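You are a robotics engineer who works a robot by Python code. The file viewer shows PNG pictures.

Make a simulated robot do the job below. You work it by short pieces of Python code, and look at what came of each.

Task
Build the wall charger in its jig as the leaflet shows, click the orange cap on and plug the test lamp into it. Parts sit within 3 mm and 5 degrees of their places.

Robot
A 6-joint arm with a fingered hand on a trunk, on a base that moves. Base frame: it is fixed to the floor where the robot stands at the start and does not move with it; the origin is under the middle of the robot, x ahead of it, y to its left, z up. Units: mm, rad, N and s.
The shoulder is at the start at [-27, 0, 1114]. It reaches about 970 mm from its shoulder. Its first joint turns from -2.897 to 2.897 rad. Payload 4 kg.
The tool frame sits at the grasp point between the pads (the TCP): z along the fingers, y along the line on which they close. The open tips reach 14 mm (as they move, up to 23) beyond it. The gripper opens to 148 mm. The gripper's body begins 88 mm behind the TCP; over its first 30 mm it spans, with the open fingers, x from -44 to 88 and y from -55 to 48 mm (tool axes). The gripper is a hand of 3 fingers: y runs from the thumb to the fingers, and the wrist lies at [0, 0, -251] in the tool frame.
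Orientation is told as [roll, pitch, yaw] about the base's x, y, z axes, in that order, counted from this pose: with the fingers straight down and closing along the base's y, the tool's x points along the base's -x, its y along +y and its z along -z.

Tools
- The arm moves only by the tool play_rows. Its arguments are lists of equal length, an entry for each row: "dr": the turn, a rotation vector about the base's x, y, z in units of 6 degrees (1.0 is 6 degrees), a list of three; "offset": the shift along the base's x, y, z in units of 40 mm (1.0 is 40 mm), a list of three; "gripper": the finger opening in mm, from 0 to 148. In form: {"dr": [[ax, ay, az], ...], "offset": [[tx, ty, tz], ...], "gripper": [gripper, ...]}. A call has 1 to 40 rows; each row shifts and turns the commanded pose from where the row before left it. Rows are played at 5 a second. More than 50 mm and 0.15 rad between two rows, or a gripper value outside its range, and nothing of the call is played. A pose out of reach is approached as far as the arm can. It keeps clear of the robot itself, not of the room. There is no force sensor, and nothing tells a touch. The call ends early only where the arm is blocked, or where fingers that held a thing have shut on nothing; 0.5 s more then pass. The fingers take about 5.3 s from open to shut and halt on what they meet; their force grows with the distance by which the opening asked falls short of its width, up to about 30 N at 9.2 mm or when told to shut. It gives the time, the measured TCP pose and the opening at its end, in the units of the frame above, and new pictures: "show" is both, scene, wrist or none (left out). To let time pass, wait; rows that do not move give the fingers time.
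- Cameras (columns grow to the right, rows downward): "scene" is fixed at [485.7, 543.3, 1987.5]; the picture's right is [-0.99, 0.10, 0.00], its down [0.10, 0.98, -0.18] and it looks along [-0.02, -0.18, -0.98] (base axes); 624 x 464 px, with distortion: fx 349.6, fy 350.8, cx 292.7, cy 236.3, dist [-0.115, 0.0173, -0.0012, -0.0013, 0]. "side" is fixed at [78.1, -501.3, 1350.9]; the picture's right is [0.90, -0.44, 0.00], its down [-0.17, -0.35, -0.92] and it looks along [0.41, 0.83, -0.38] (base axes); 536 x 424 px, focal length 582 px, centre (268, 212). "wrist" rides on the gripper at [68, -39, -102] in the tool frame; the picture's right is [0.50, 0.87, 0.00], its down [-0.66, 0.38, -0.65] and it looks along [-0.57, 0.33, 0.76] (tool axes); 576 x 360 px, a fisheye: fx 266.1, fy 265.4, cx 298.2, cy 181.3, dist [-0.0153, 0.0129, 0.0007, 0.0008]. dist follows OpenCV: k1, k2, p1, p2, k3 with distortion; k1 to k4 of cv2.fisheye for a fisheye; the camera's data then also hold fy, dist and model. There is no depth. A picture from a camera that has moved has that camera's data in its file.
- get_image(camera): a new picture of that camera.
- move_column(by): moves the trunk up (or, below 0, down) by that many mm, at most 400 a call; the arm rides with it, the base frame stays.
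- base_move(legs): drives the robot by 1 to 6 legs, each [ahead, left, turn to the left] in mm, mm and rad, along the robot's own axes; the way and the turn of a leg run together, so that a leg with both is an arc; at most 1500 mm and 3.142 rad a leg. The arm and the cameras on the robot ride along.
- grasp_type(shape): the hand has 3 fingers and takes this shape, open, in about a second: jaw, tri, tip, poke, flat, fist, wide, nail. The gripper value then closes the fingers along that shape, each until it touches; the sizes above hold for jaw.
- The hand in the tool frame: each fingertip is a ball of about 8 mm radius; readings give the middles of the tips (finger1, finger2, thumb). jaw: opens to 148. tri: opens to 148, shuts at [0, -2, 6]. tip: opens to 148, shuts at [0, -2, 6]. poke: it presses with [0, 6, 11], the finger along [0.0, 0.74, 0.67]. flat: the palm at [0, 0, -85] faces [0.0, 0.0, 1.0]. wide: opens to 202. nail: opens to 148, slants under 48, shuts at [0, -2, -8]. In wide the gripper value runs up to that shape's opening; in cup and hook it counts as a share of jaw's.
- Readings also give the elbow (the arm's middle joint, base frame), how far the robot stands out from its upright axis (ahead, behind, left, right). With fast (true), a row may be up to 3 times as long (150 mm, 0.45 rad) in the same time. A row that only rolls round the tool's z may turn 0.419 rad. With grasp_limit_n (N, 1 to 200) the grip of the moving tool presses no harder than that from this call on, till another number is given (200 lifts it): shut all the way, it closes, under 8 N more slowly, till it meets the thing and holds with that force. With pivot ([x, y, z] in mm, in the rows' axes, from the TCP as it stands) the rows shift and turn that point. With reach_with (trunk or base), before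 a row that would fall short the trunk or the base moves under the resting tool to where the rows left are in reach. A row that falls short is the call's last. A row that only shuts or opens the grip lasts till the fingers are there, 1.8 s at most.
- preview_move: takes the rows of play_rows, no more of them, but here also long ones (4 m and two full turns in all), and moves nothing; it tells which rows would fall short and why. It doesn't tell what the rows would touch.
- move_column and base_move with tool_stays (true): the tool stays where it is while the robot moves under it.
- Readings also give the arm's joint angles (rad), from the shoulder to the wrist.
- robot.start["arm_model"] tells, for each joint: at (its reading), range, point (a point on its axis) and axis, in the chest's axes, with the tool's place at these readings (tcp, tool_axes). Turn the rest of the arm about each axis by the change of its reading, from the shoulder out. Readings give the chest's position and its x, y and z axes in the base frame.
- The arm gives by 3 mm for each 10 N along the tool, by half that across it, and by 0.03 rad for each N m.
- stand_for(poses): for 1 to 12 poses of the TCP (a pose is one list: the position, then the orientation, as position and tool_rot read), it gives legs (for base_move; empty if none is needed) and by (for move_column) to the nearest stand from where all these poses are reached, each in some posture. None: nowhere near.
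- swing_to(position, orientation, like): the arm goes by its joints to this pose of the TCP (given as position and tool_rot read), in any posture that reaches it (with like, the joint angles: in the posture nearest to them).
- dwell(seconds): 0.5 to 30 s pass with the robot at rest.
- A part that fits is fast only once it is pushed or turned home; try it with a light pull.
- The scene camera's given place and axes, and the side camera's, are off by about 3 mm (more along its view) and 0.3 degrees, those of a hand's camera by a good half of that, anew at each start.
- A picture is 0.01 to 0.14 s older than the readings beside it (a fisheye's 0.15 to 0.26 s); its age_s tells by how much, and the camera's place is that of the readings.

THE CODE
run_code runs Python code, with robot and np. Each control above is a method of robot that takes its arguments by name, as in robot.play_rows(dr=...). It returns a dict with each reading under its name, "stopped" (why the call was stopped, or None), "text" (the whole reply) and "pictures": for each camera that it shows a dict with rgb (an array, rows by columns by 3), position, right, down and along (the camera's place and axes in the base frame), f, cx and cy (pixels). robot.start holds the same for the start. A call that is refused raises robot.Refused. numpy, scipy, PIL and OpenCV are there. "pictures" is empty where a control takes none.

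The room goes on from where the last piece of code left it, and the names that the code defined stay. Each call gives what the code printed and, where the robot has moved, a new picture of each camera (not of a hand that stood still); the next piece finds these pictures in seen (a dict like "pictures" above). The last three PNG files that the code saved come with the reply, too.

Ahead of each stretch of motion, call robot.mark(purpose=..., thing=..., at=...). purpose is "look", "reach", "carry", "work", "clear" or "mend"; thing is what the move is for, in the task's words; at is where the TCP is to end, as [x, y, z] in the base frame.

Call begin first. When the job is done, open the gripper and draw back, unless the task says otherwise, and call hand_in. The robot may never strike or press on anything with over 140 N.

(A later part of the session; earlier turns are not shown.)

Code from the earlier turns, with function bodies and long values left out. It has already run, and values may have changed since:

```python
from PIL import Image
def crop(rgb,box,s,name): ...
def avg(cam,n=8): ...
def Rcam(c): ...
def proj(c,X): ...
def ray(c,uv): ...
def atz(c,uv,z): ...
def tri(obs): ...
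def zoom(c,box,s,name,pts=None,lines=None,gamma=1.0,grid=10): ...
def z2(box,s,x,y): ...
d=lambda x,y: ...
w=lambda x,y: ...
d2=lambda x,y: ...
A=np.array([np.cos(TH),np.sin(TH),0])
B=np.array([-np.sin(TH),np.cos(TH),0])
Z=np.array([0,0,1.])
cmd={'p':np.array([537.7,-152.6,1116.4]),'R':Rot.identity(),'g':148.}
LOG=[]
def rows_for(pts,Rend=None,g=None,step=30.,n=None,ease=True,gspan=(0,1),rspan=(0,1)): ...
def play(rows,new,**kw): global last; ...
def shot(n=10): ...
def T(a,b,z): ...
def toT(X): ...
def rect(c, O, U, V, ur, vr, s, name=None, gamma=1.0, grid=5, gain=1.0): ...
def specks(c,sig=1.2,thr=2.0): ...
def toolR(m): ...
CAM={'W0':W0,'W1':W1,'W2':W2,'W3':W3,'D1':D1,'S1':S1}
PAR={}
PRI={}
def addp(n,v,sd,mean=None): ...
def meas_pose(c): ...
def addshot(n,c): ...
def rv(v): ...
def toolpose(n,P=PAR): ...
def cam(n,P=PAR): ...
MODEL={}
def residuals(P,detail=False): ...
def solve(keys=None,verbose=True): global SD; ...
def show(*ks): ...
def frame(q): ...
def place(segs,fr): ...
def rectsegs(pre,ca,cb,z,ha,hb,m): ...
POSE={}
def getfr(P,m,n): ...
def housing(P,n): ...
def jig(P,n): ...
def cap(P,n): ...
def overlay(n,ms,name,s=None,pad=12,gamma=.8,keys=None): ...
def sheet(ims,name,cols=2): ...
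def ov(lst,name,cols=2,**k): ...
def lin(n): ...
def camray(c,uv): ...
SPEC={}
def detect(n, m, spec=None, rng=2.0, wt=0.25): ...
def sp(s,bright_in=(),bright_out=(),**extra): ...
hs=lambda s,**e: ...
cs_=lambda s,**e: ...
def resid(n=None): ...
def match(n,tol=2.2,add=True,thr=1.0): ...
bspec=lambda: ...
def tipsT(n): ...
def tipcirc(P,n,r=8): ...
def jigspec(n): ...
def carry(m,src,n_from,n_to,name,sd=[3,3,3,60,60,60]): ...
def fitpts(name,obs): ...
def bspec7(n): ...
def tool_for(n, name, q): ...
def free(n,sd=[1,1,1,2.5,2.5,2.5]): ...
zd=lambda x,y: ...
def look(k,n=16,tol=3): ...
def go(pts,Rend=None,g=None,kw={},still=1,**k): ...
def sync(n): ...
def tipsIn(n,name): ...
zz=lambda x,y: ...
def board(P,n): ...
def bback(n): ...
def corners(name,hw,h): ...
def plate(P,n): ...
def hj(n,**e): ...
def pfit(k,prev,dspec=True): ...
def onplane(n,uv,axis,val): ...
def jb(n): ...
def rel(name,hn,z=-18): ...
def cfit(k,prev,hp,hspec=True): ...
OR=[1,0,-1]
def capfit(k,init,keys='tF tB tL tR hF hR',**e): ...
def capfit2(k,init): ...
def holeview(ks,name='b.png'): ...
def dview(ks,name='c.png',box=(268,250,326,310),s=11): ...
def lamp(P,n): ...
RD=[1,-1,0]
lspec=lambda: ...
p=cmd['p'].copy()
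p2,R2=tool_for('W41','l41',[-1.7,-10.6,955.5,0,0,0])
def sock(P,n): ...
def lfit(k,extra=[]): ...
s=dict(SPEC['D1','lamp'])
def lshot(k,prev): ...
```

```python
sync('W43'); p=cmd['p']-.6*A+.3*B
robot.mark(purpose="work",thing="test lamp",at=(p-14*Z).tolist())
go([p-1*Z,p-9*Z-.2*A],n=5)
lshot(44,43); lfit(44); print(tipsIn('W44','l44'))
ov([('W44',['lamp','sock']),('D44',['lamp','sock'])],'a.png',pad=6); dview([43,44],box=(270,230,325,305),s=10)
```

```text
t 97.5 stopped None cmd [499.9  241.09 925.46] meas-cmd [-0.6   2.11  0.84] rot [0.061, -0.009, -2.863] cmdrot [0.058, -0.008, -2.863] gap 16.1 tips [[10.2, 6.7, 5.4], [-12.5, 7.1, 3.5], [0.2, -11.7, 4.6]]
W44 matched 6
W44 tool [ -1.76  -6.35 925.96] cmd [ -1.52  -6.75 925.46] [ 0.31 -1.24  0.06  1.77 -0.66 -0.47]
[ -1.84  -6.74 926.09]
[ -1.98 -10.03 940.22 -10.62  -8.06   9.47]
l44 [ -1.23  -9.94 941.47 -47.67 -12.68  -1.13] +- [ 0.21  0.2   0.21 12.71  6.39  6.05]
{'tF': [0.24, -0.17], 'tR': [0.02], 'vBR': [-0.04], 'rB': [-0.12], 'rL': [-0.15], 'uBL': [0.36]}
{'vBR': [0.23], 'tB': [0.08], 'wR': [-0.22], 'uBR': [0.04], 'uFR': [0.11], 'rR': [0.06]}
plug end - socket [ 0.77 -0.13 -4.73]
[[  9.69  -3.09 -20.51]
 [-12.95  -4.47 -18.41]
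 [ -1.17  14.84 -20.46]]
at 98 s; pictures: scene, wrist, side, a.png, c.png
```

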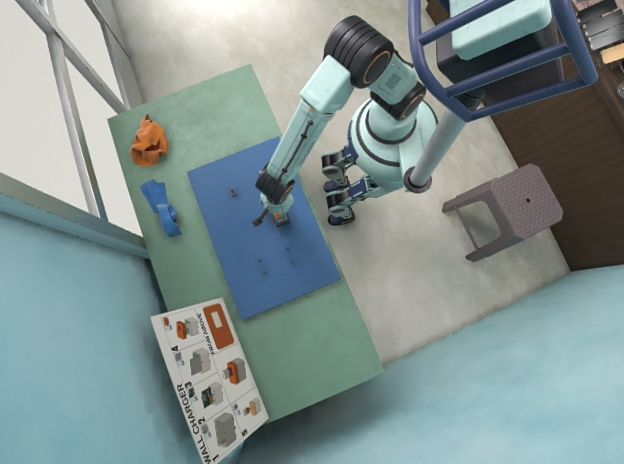

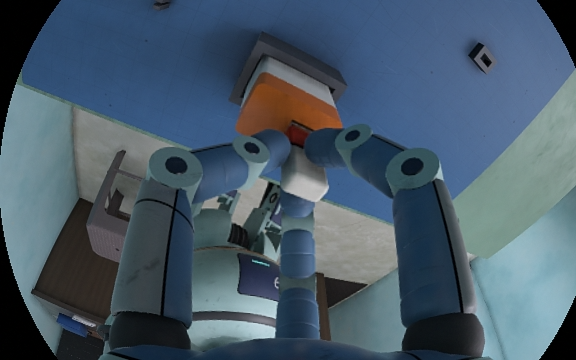

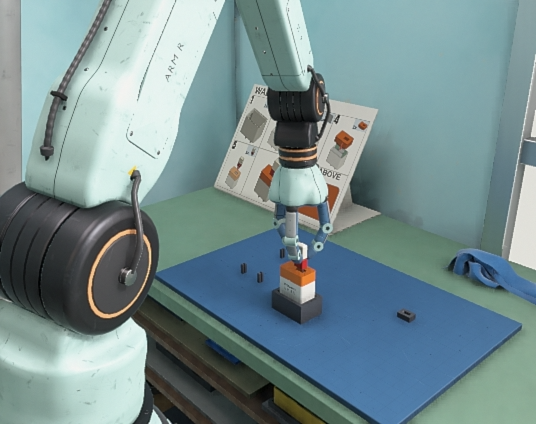

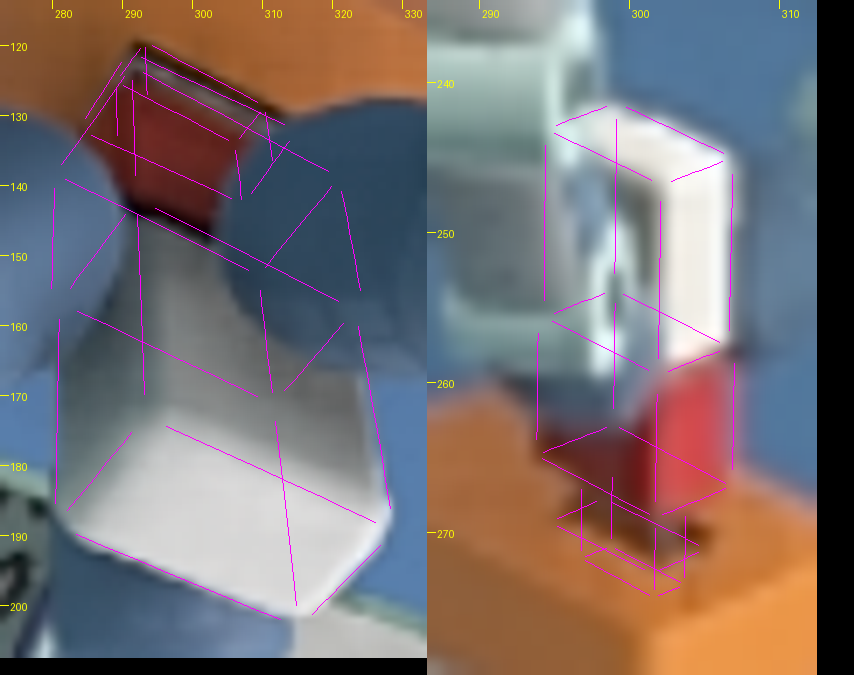

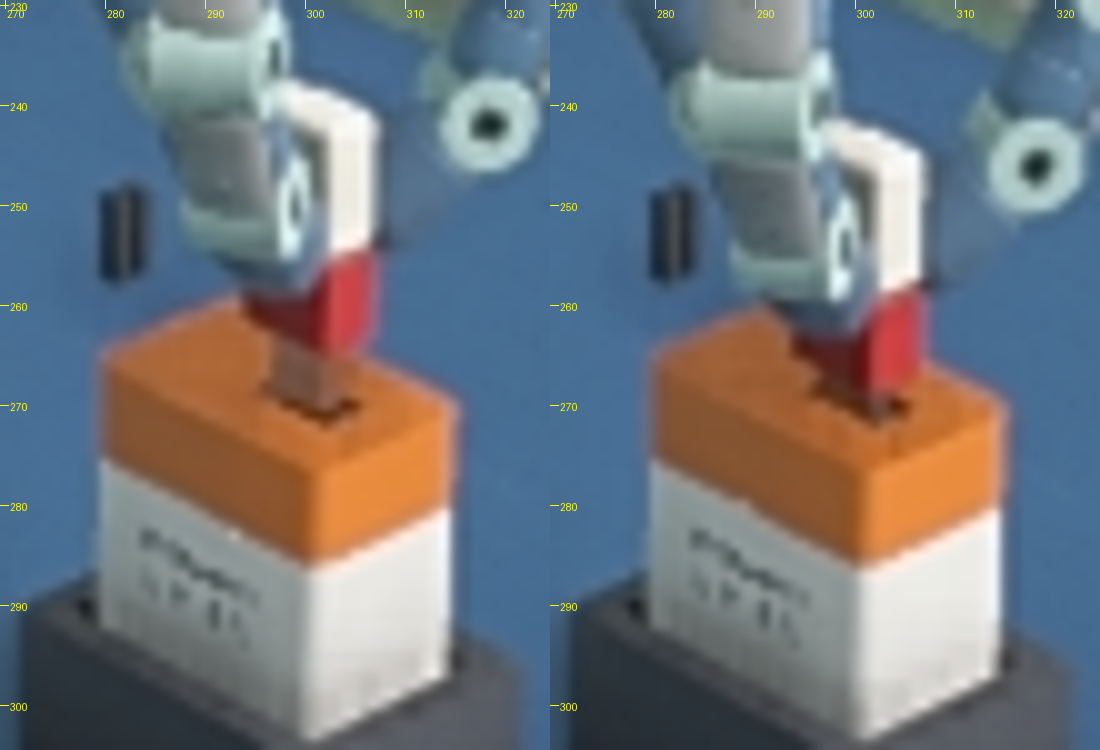

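```python
go([cmd['p']-10.5*Z-.2*B],n=6,kw=dict(grasp_limit_n=14))
lshot(45,44); PAR['l45'][:]=[-1.4,-10.3,PAR['l45'][2]+1,-10,-5,0]; PRI['l45']=(PAR['l45'].copy(),np.array([1,1,2,25,40,40.])); lfit(45); print(tipsIn('W45','l45'))
ov([('W45',['lamp','sock']),('D45',['lamp','sock'])],'a.png',pad=6); dview([44,45],box=(270,230,325,305),s=10)
```

```text
t 99.0 stopped None cmd [499.95 240.9  914.96] meas-cmd [-1.05  1.3   3.44] rot [0.061, -0.006, -2.863] cmdrot [0.058, -0.008, -2.863] gap 17.3 tips [[9.7, 7.2, 3.9], [-12.5, 7.1, 3.5], [-0.6, -10.9, 2.6]]
W45 matched 6
W45 tool [ -2.49  -5.89 918.73] cmd [ -1.52  -6.95 914.96] [-0.31 -0.61  0.75 -0.73  1.49 -1.15]
[ -2.63  -6.32 918.85]
[ -2.03  -9.51 934.24 -47.85 -13.53  -1.5 ]
l45 [ -2.82  -9.87 935.69 -23.19 -13.07 -43.66] +- [ 0.21  0.19  0.2  12.67  6.42  6.33]
{'tF': [0.1, -0.1], 'tR': [0.05], 'vBR': [0.0], 'rB': [0.15], 'rL': [0.11], 'uBL': [-0.01]}
{'vBR': [0.27], 'tB': [-0.14], 'wR': [-0.22], 'uBR': [0.02], 'uFR': [0.16], 'rR': [-0.39], 'rF': [-0.24]}
plug end - socket [  1.4   -0.1  -10.46]
[[  9.05  -3.39 -20.83]
 [-13.1   -3.78 -19.32]
 [ -1.63  14.51 -19.83]]
at 99 s; pictures: scene, wrist, side, a.png, c.png
```

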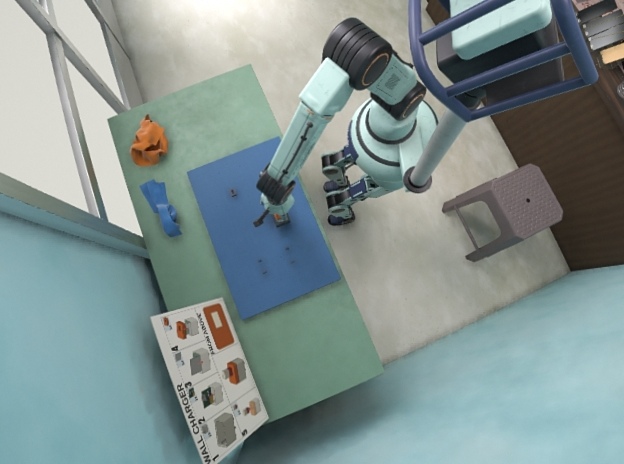

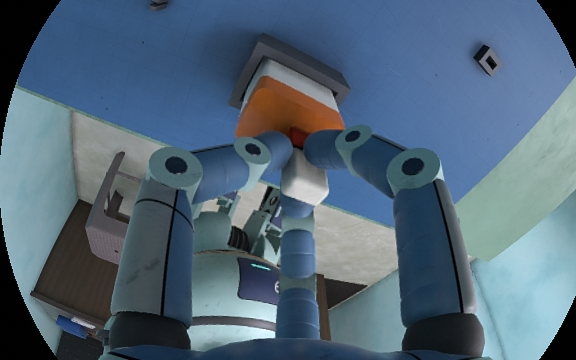

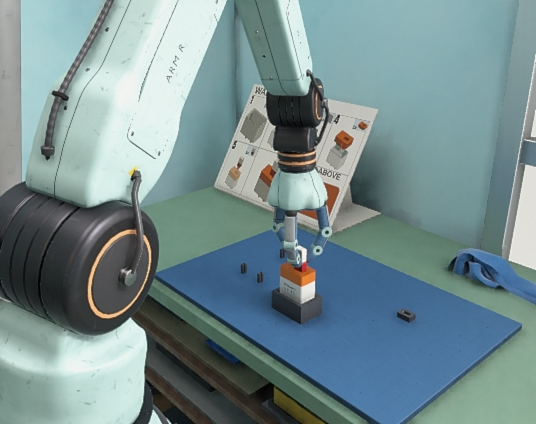

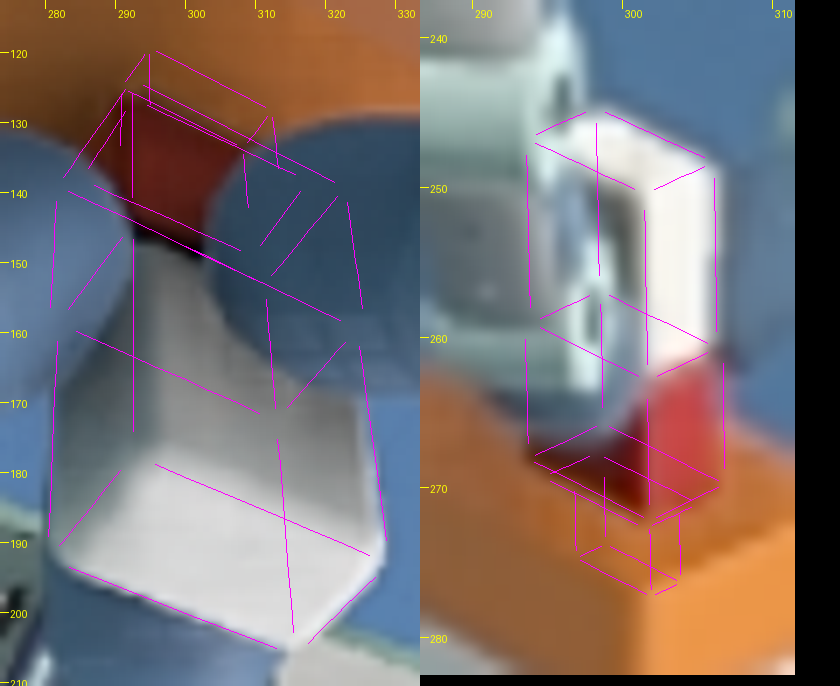

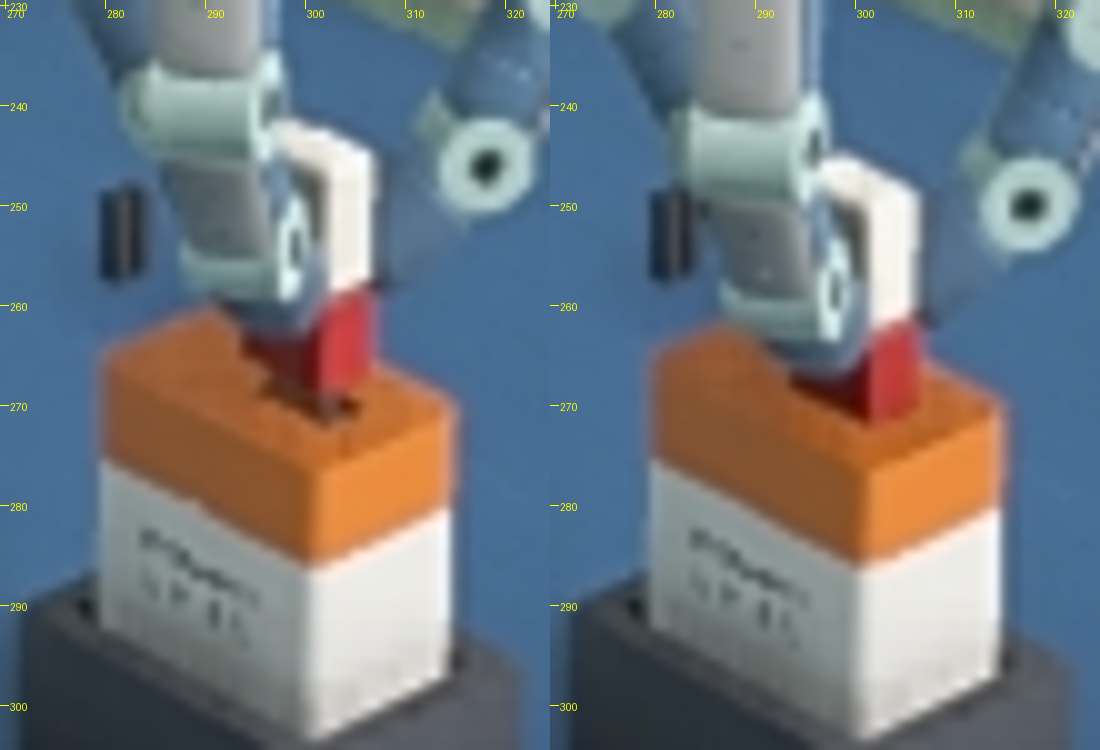

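```python
go([cmd['p']-3.5*Z+1.7*A-.5*B],n=3)
lshot(46,45); PAR['l46'][:]=[-1.4,-10.3,935.3,-15,-5,-10]; PRI['l46']=(PAR['l46'].copy(),np.array([1,1,2,25,40,40.])); lfit(46); print(tipsIn('W46','l46'))
ov([('W46',['lamp','sock']),('D46',['lamp','sock'])],'a.png',pad=6); dview([45,46],box=(270,230,325,305),s=10)
```

```text
t 100.0 stopped None cmd [501.73 240.89 911.46] meas-cmd [-0.63  1.11  5.44] rot [0.061, -0.006, -2.863] cmdrot [0.058, -0.008, -2.863] gap 18.8 tips [[11.0, 6.9, 3.3], [-11.2, 6.0, 2.7], [-0.6, -10.9, 2.6]]
W46 matched 6
W46 tool [ -1.24  -6.43 917.36] cmd [  0.18  -7.45 911.46] [-0.77 -0.45  1.04 -1.3   1.52 -1.24]
[ -1.39  -6.87 917.38]
[ -1.58 -10.41 934.21 -23.1  -13.53 -43.46]
l46 [ -0.84 -10.78 935.29 -36.13  -4.53  11.52] +- [ 0.2   0.2   0.19 13.13  6.71  6.27]
{'tF': [0.32, -0.11], 'tR': [0.12], 'vBR': [-0.16], 'rB': [-0.27], 'rL': [-0.33], 'uBL': [0.45]}
{'vBR': [0.19], 'tB': [0.01], 'wR': [-0.3], 'uBR': [-0.1], 'uFR': [-0.23], 'rR': [0.54], 'rF': [0.0]}
plug end - socket [  0.5   -0.54 -10.91]
[[ 10.77  -2.7  -20.77]
 [-11.45  -2.56 -20.32]
 [ -1.45  14.69 -21.1 ]]
at 100 s; pictures: scene, wrist, side, a.png, c.png
```

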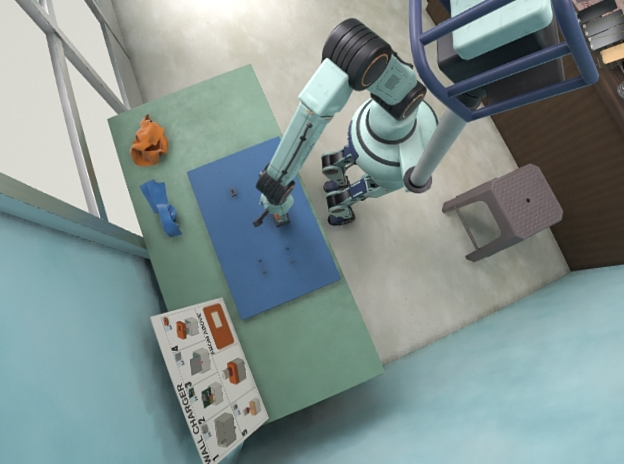

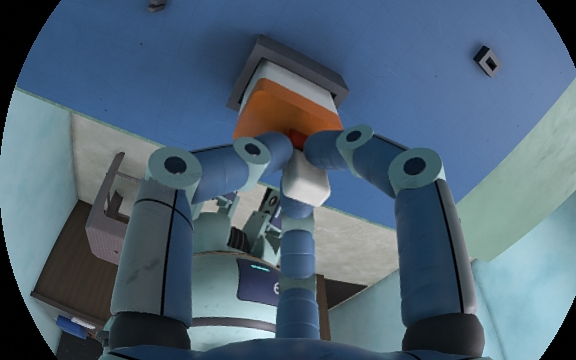

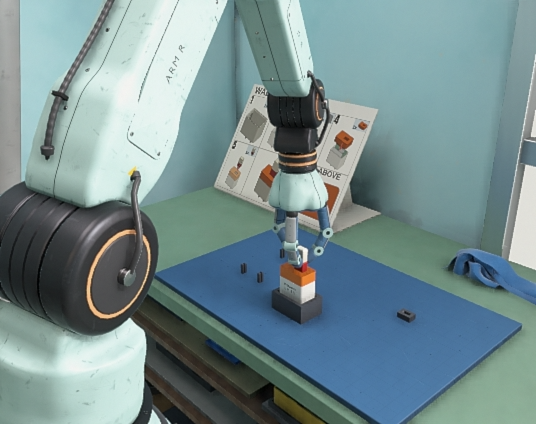

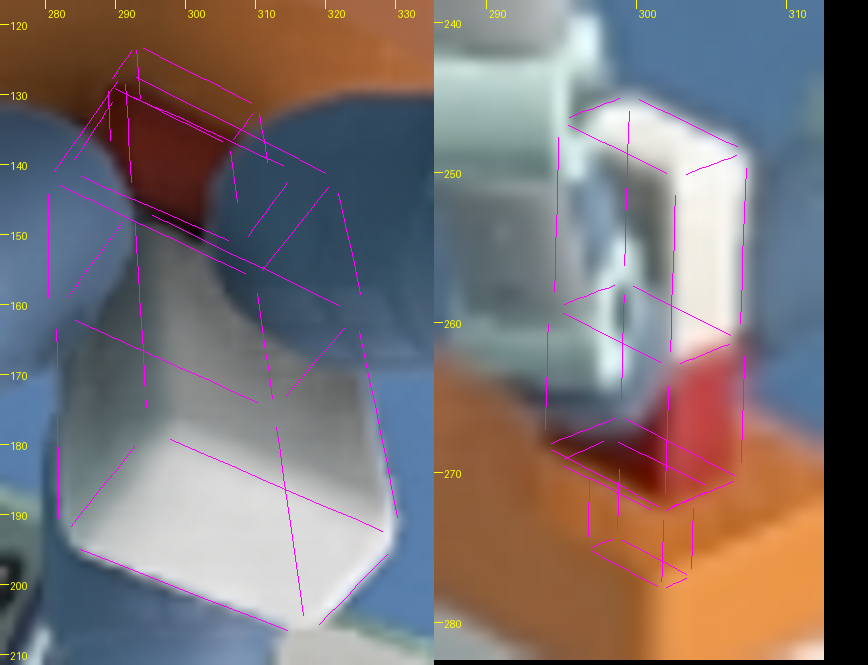

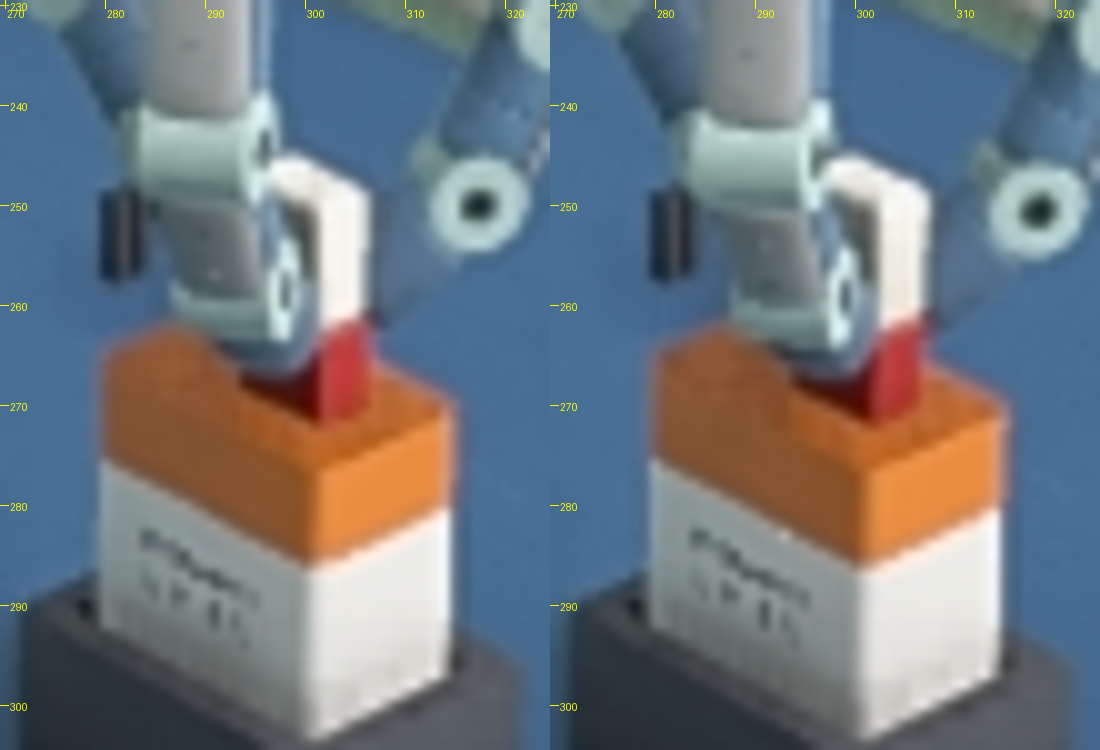

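```python
G=cmd['p']+13*Z-.5*A
robot.mark(purpose="work",thing="test lamp",at=G.tolist())
go([G],n=4,kw=dict(grasp_limit_n=7))
look(47); jb('W47'); carry('lamp','l46','W46','W47','l47',[1,1,2,25,40,40]); PAR['l47'][2]-=2; lfit(47); print(tipsIn('W47','l47'))
capfit2(47,PAR['c40']+[0,0,PAR['l47'][2]-935.3,0,0,0])
ov([('W47',['lamp','cap']),('D47',['lamp','cap'])],'a.png',pad=6); dview([46,47],box=(270,230,325,305),s=10)
```

```text
t 101.5 stopped None cmd [501.25 240.75 924.46] meas-cmd [-1.15 -0.35 -0.76] rot [0.06, -0.01, -2.865] cmdrot [0.058, -0.008, -2.863] gap 15.0 tips [[10.8, 6.3, 5.3], [-12.2, 5.3, 4.1], [-0.2, -12.7, 3.9]]
W47 matched 6
W47 tool [ -0.99  -6.99 923.65] cmd [ -0.32  -7.45 924.46] [-0.05 -0.13  0.27  0.1   0.37 -0.06]
l47 [ -1.01 -10.37 940.24 -17.02 -37.45 -47.95] +- [ 0.24  0.23  0.21 15.23 10.31  6.8 ]
{'tF': [0.1, -0.44], 'tR': [-0.26], 'rB': [0.05], 'uBL': [0.09]}
{'vBR': [-0.99], 'tB': [0.45], 'wR': [0.16], 'uBR': [0.15], 'uFR': [-0.07], 'rR': [-0.14], 'rF': [-0.53]}
plug end - socket [ 3.43 -1.88 -5.86]
[[  9.65  -2.5  -22.2 ]
 [-13.27  -1.89 -19.72]
 [ -1.62  16.32 -20.56]]
c47 [ -1.19  -3.82 895.71   0.79  25.23 -17.78] +- [ 0.35  0.22  0.33  7.5  16.85 34.12]
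gaps FL FR BL BR [1.37 0.01 1.97 0.61]
('D47', 'lamp', 'vBR') [-0.99]
('D47', 'lamp', 'tB') [0.45]
('D47', 'lamp', 'wR') [0.16]
('D47', 'lamp', 'uBR') [0.15]
('D47', 'lamp', 'uFR') [-0.07]
('D47', 'lamp', 'rR') [-0.14]
('D47', 'lamp', 'rF') [-0.53]
('D47', 'cap', 'tL') [0.01]
('D47', 'cap', 'tB') [0.03]
('D47', 'cap', 'bR') [0.06]
('D47', 'cap', 'tR') [0.02]
('D47', 'cap', 'bF') [-0.09]
at 101 s; pictures: scene, wrist, side, a.png, c.png
```

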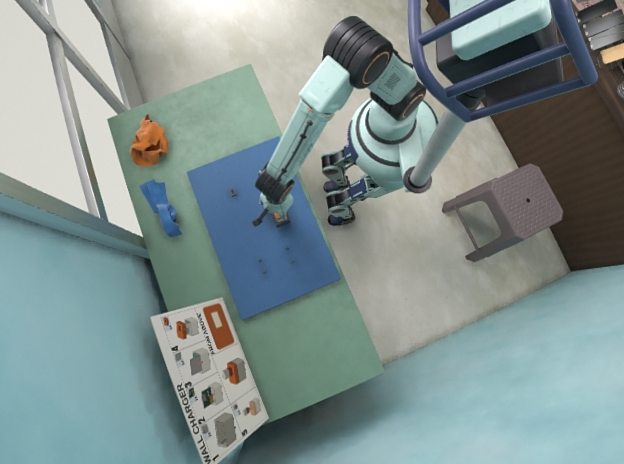

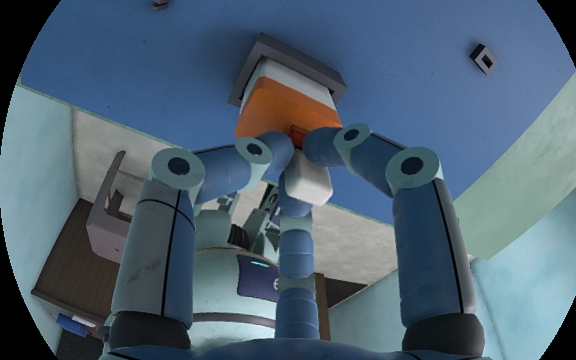

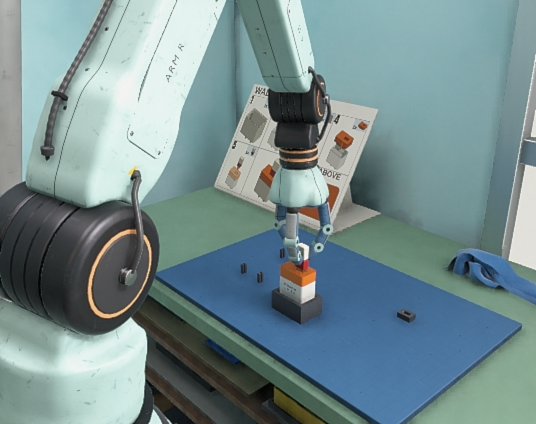

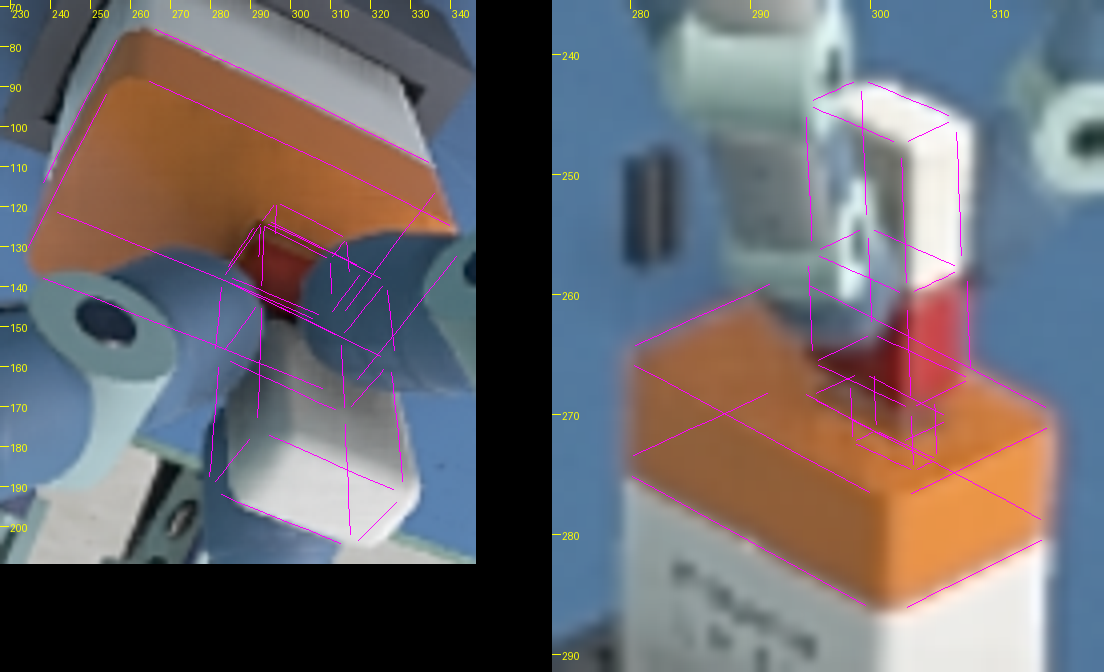

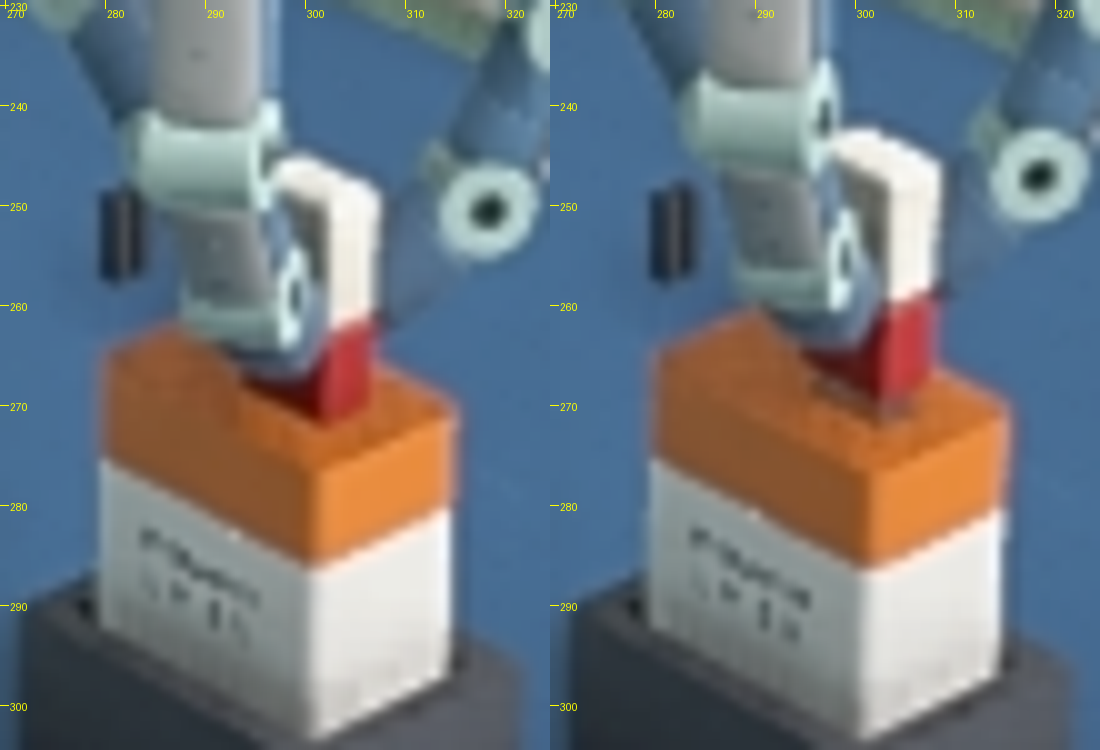

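```python
S=avg('scene',6); D=avg('side',6); W=avg('wrist',6)
print(S.keys())
zoom(S,(200,100,440,300),4,'a.png')
zoom(D,(200,190,380,350),6,'b.png')
zoom(W,(150,40,450,300),3.5,'c.png') if False else Image.fromarray(np.clip(W['rgb'],0,255).astype('uint8')).resize((1152,720),Image.LANCZOS).save('c.png')
```

```text
dict_keys(['position', 'right', 'down', 'along', 'f', 'cx', 'cy', 'fy', 'dist', 'model', 'age_s', 'rgb', 'sd', 'r'])
at 101 s; pictures: a.png, b.png, c.png
```

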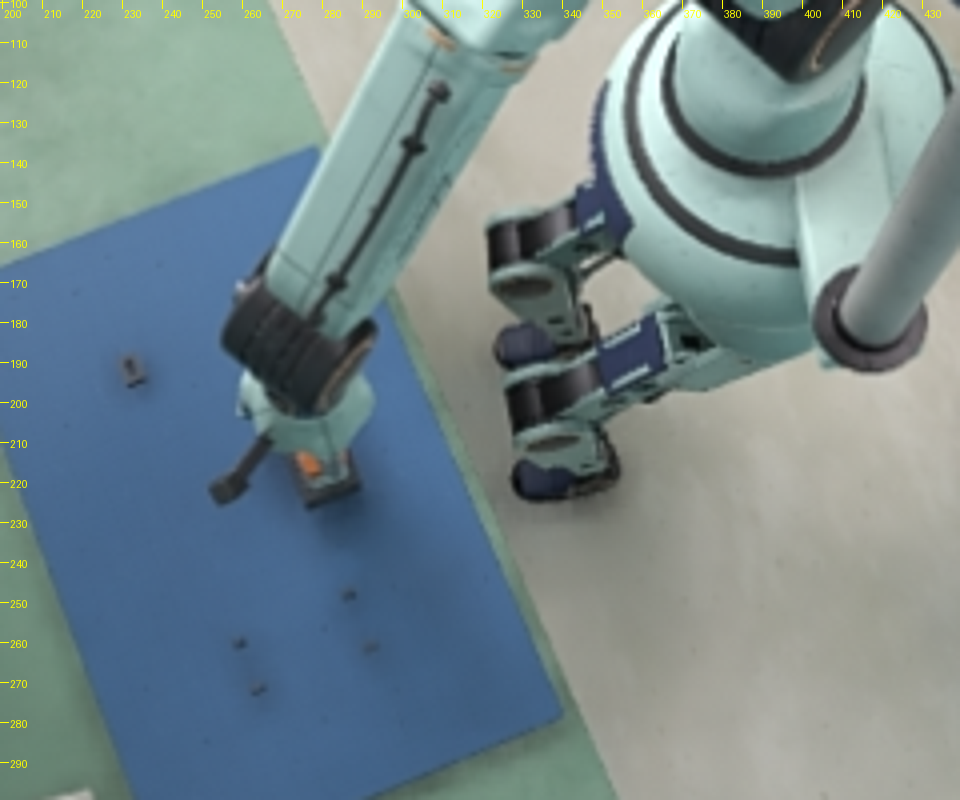

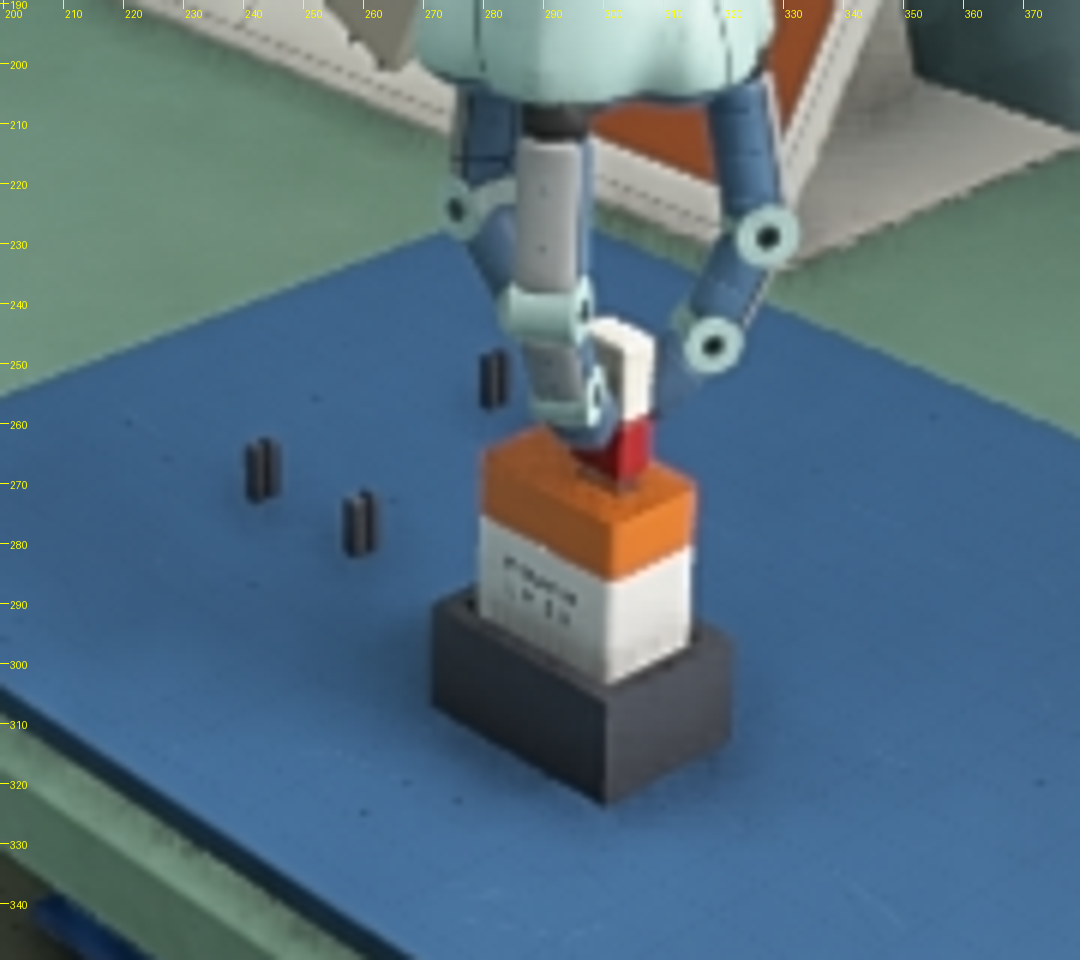

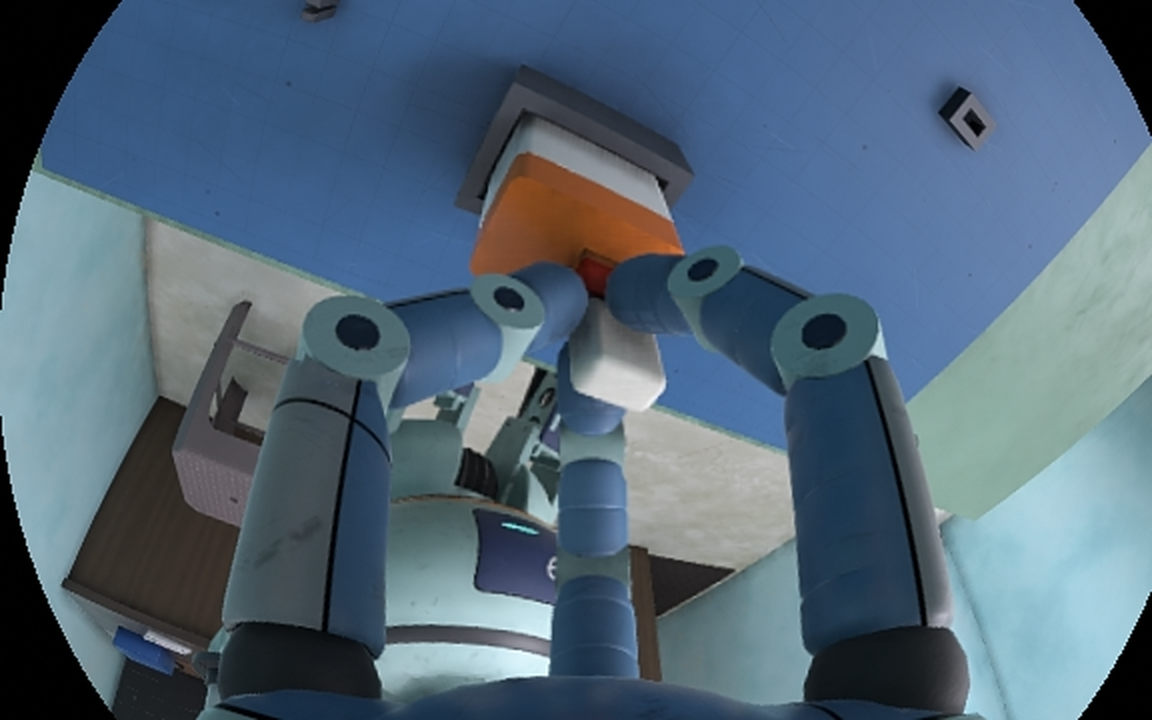

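```python
print([k for k in CAM.keys()])
st=robot.start['pictures']['side']
Image.fromarray(st['rgb']).resize((1608,1272),Image.LANCZOS).save('a.png')
print(CAM['W47']['meas'])
print(CAM['W46']['meas'])
```

```text
['W0', 'W1', 'W2', 'W3', 'D1', 'S1', 'W4', 'D4', 'W5', 'D5', 'W6', 'D6', 'W7', 'D7', 'W8', 'D8', 'W9', 'D9', 'W10', 'D10', 'W11', 'D11', 'W12', 'D12', 'W13', 'D13', 'W14', 'D14', 'W15', 'D15', 'W16', 'D16', 'W17', 'D17', 'W18', 'D18', 'W19', 'D19', 'W20', 'D20', 'W21', 'D21', 'W22', 'D22', 'W23', 'D23', 'W24', 'D24', 'W25', 'D25', 'W26', 'D26', 'W27', 'D27', 'W28', 'D28', 'W29', 'D29', 'W30', 'D30', 'W31', 'D31', 'W32', 'D32', 'W33', 'D33', 'W34', 'D34', 'W35', 'D35', 'W36', 'D36', 'W37', 'D37', 'W38', 'D38', 'W39', 'D39', 'W40', 'D40', 'W41', 'D41', 'W42', 'D42', 'W43', 'D43', 'W44', 'D44', 'W45', 'D45', 'W46', 'D46', 'W47', 'D47']
{'stopped': None, 'time': 101.5, 'position': [500.1, 240.4, 923.7], 'tool_rot': [0.06, -0.01, -2.865], 'finger_gap': 15.0, 'shape': 'jaw', 'fingertips': [[10.8, 6.3, 5.3], [-12.2, 5.3, 4.1], [-0.2, -12.7, 3.9]], 'joint angles': [-0.62, 0.379, 0.0, 1.99, -0.213, 0.695, 2.07], 'elbow': [309.7, 99.7, 1422.6], "joints allow a turn about the tool's z of": [0.873, -5.061], 'trunk travel left (down, up)': [-264.0, 52.0], 'robot x, y, heading': [155.4, 0.9, -0.001], 'stands out': [426.0, 285.0, 348.0, 260.0], 'chest position': [95.5, -0.1, 1117.7], 'chest axes': [[0.9898, -0.0022, -0.1427], [0.0022, 1.0, 0.0], [0.1427, -0.0003, 0.9898]]}
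{'stopped': None, 'time': 100.0, 'position': [501.1, 242.0, 916.9], 'tool_rot': [0.061, -0.006, -2.863], 'finger_gap': 18.8, 'shape': 'jaw', 'fingertips': [[11.0, 6.9, 3.3], [-11.2, 6.0, 2.7], [-0.6, -10.9, 2.6]], 'joint angles': [-0.62, 0.393, 0.0, 1.991, -0.222, 0.677, 2.08], 'elbow': [319.5, 102.3, 1423.3], "joints allow a turn about the tool's z of": [0.873, -5.061], 'trunk travel left (down, up)': [-264.0, 52.0], 'robot x, y, heading': [155.3, 1.0, -0.001], 'stands out': [425.0, 286.0, 347.0, 260.0], 'chest position': [94.5, -0.5, 1117.7], 'chest axes': [[0.9899, -0.002, -0.1417], [0.0021, 1.0, 0.0003], [0.1417, -0.0006, 0.9899]]}
at 101 s; pictures: a.png
```

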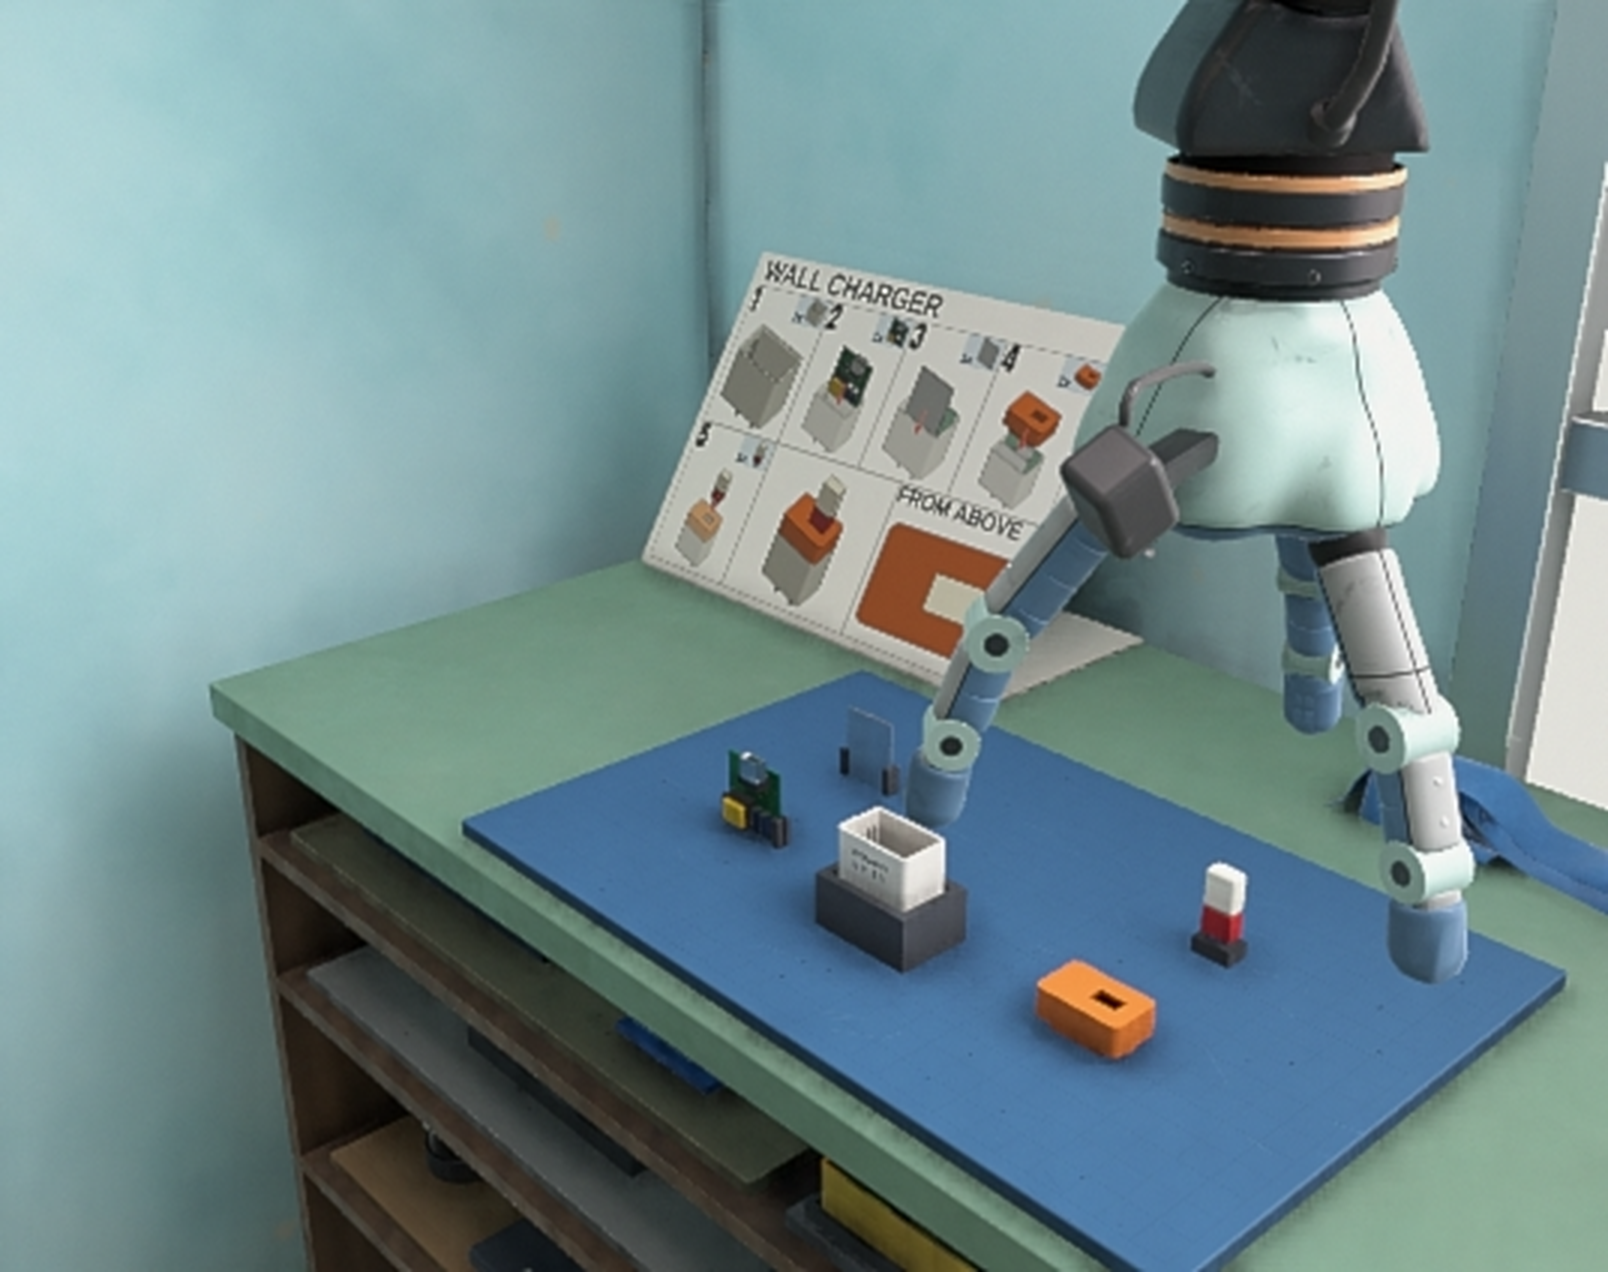

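```python
dview([44,45,46,47],box=(272,235,322,300),s=9,name='a.png')
ims=[]
for k in (44,45,46,47):
    zoom(CAM['W%d'%k],(255,95,355,215),7,'/tmp/2.bmp',gamma=.7); ims.append(Image.open('/tmp/2.bmp').copy())
sheet(ims,'b.png',2)
zoom(CAM['D1'],(210,135,300,210),14,'c.png')
for c,m in LOG[-8:]:
    print(np.round(toT(c['p']),2),np.round(toT(np.array(m['position'])),2),m['tool_rot'],m['finger_gap'],m['fingertips'],m['time'])
```

```text
[ 119.89 -141.    855.96] [ 119.4  -142.32  853.8 ] [-0.001, 0.002, -2.855] 26.6 [[18.2, 11.5, 5.7], [-18.1, 11.0, 6.3], [0.0, -20.8, 6.4]] 90.5
[ 119.89 -141.    855.96] [ 119.27 -142.39  853.8 ] [-0.001, 0.002, -2.855] 16.0 [[11.1, 6.3, 4.9], [-11.5, 7.5, 5.4], [-0.3, -12.8, 3.7]] 92.2
[ -0.89  -6.9  942.27] [ -1.12  -6.44 942.7 ] [0.062, -0.009, -2.862] 16.2 [[11.1, 6.3, 4.9], [-12.5, 7.1, 3.5], [-0.3, -12.8, 3.7]] 95.4
[ -1.37  -6.72 934.6 ] [ -1.9   -7.36 933.4 ] [0.059, -0.01, -2.863] 16.2 [[11.1, 6.3, 4.9], [-12.5, 7.1, 3.5], [-0.3, -12.8, 3.7]] 96.2
[ -1.52  -6.75 925.46] [ -1.52  -4.56 926.3 ] [0.061, -0.009, -2.863] 16.1 [[10.2, 6.7, 5.4], [-12.5, 7.1, 3.5], [0.2, -11.7, 4.6]] 97.5
[ -1.52  -6.95 914.96] [ -2.18  -5.41 918.4 ] [0.061, -0.006, -2.863] 17.3 [[9.7, 7.2, 3.9], [-12.5, 7.1, 3.5], [-0.6, -10.9, 2.6]] 99.0
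[  0.18  -7.45 911.46] [ -0.12  -6.21 916.9 ] [0.061, -0.006, -2.863] 18.8 [[11.0, 6.9, 3.3], [-11.2, 6.0, 2.7], [-0.6, -10.9, 2.6]] 100.0
[ -0.32  -7.45 924.46] [ -1.52  -7.47 923.7 ] [0.06, -0.01, -2.865] 15.0 [[10.8, 6.3, 5.3], [-12.2, 5.3, 4.1], [-0.2, -12.7, 3.9]] 101.5
at 101 s; pictures: a.png, b.png, c.png
```

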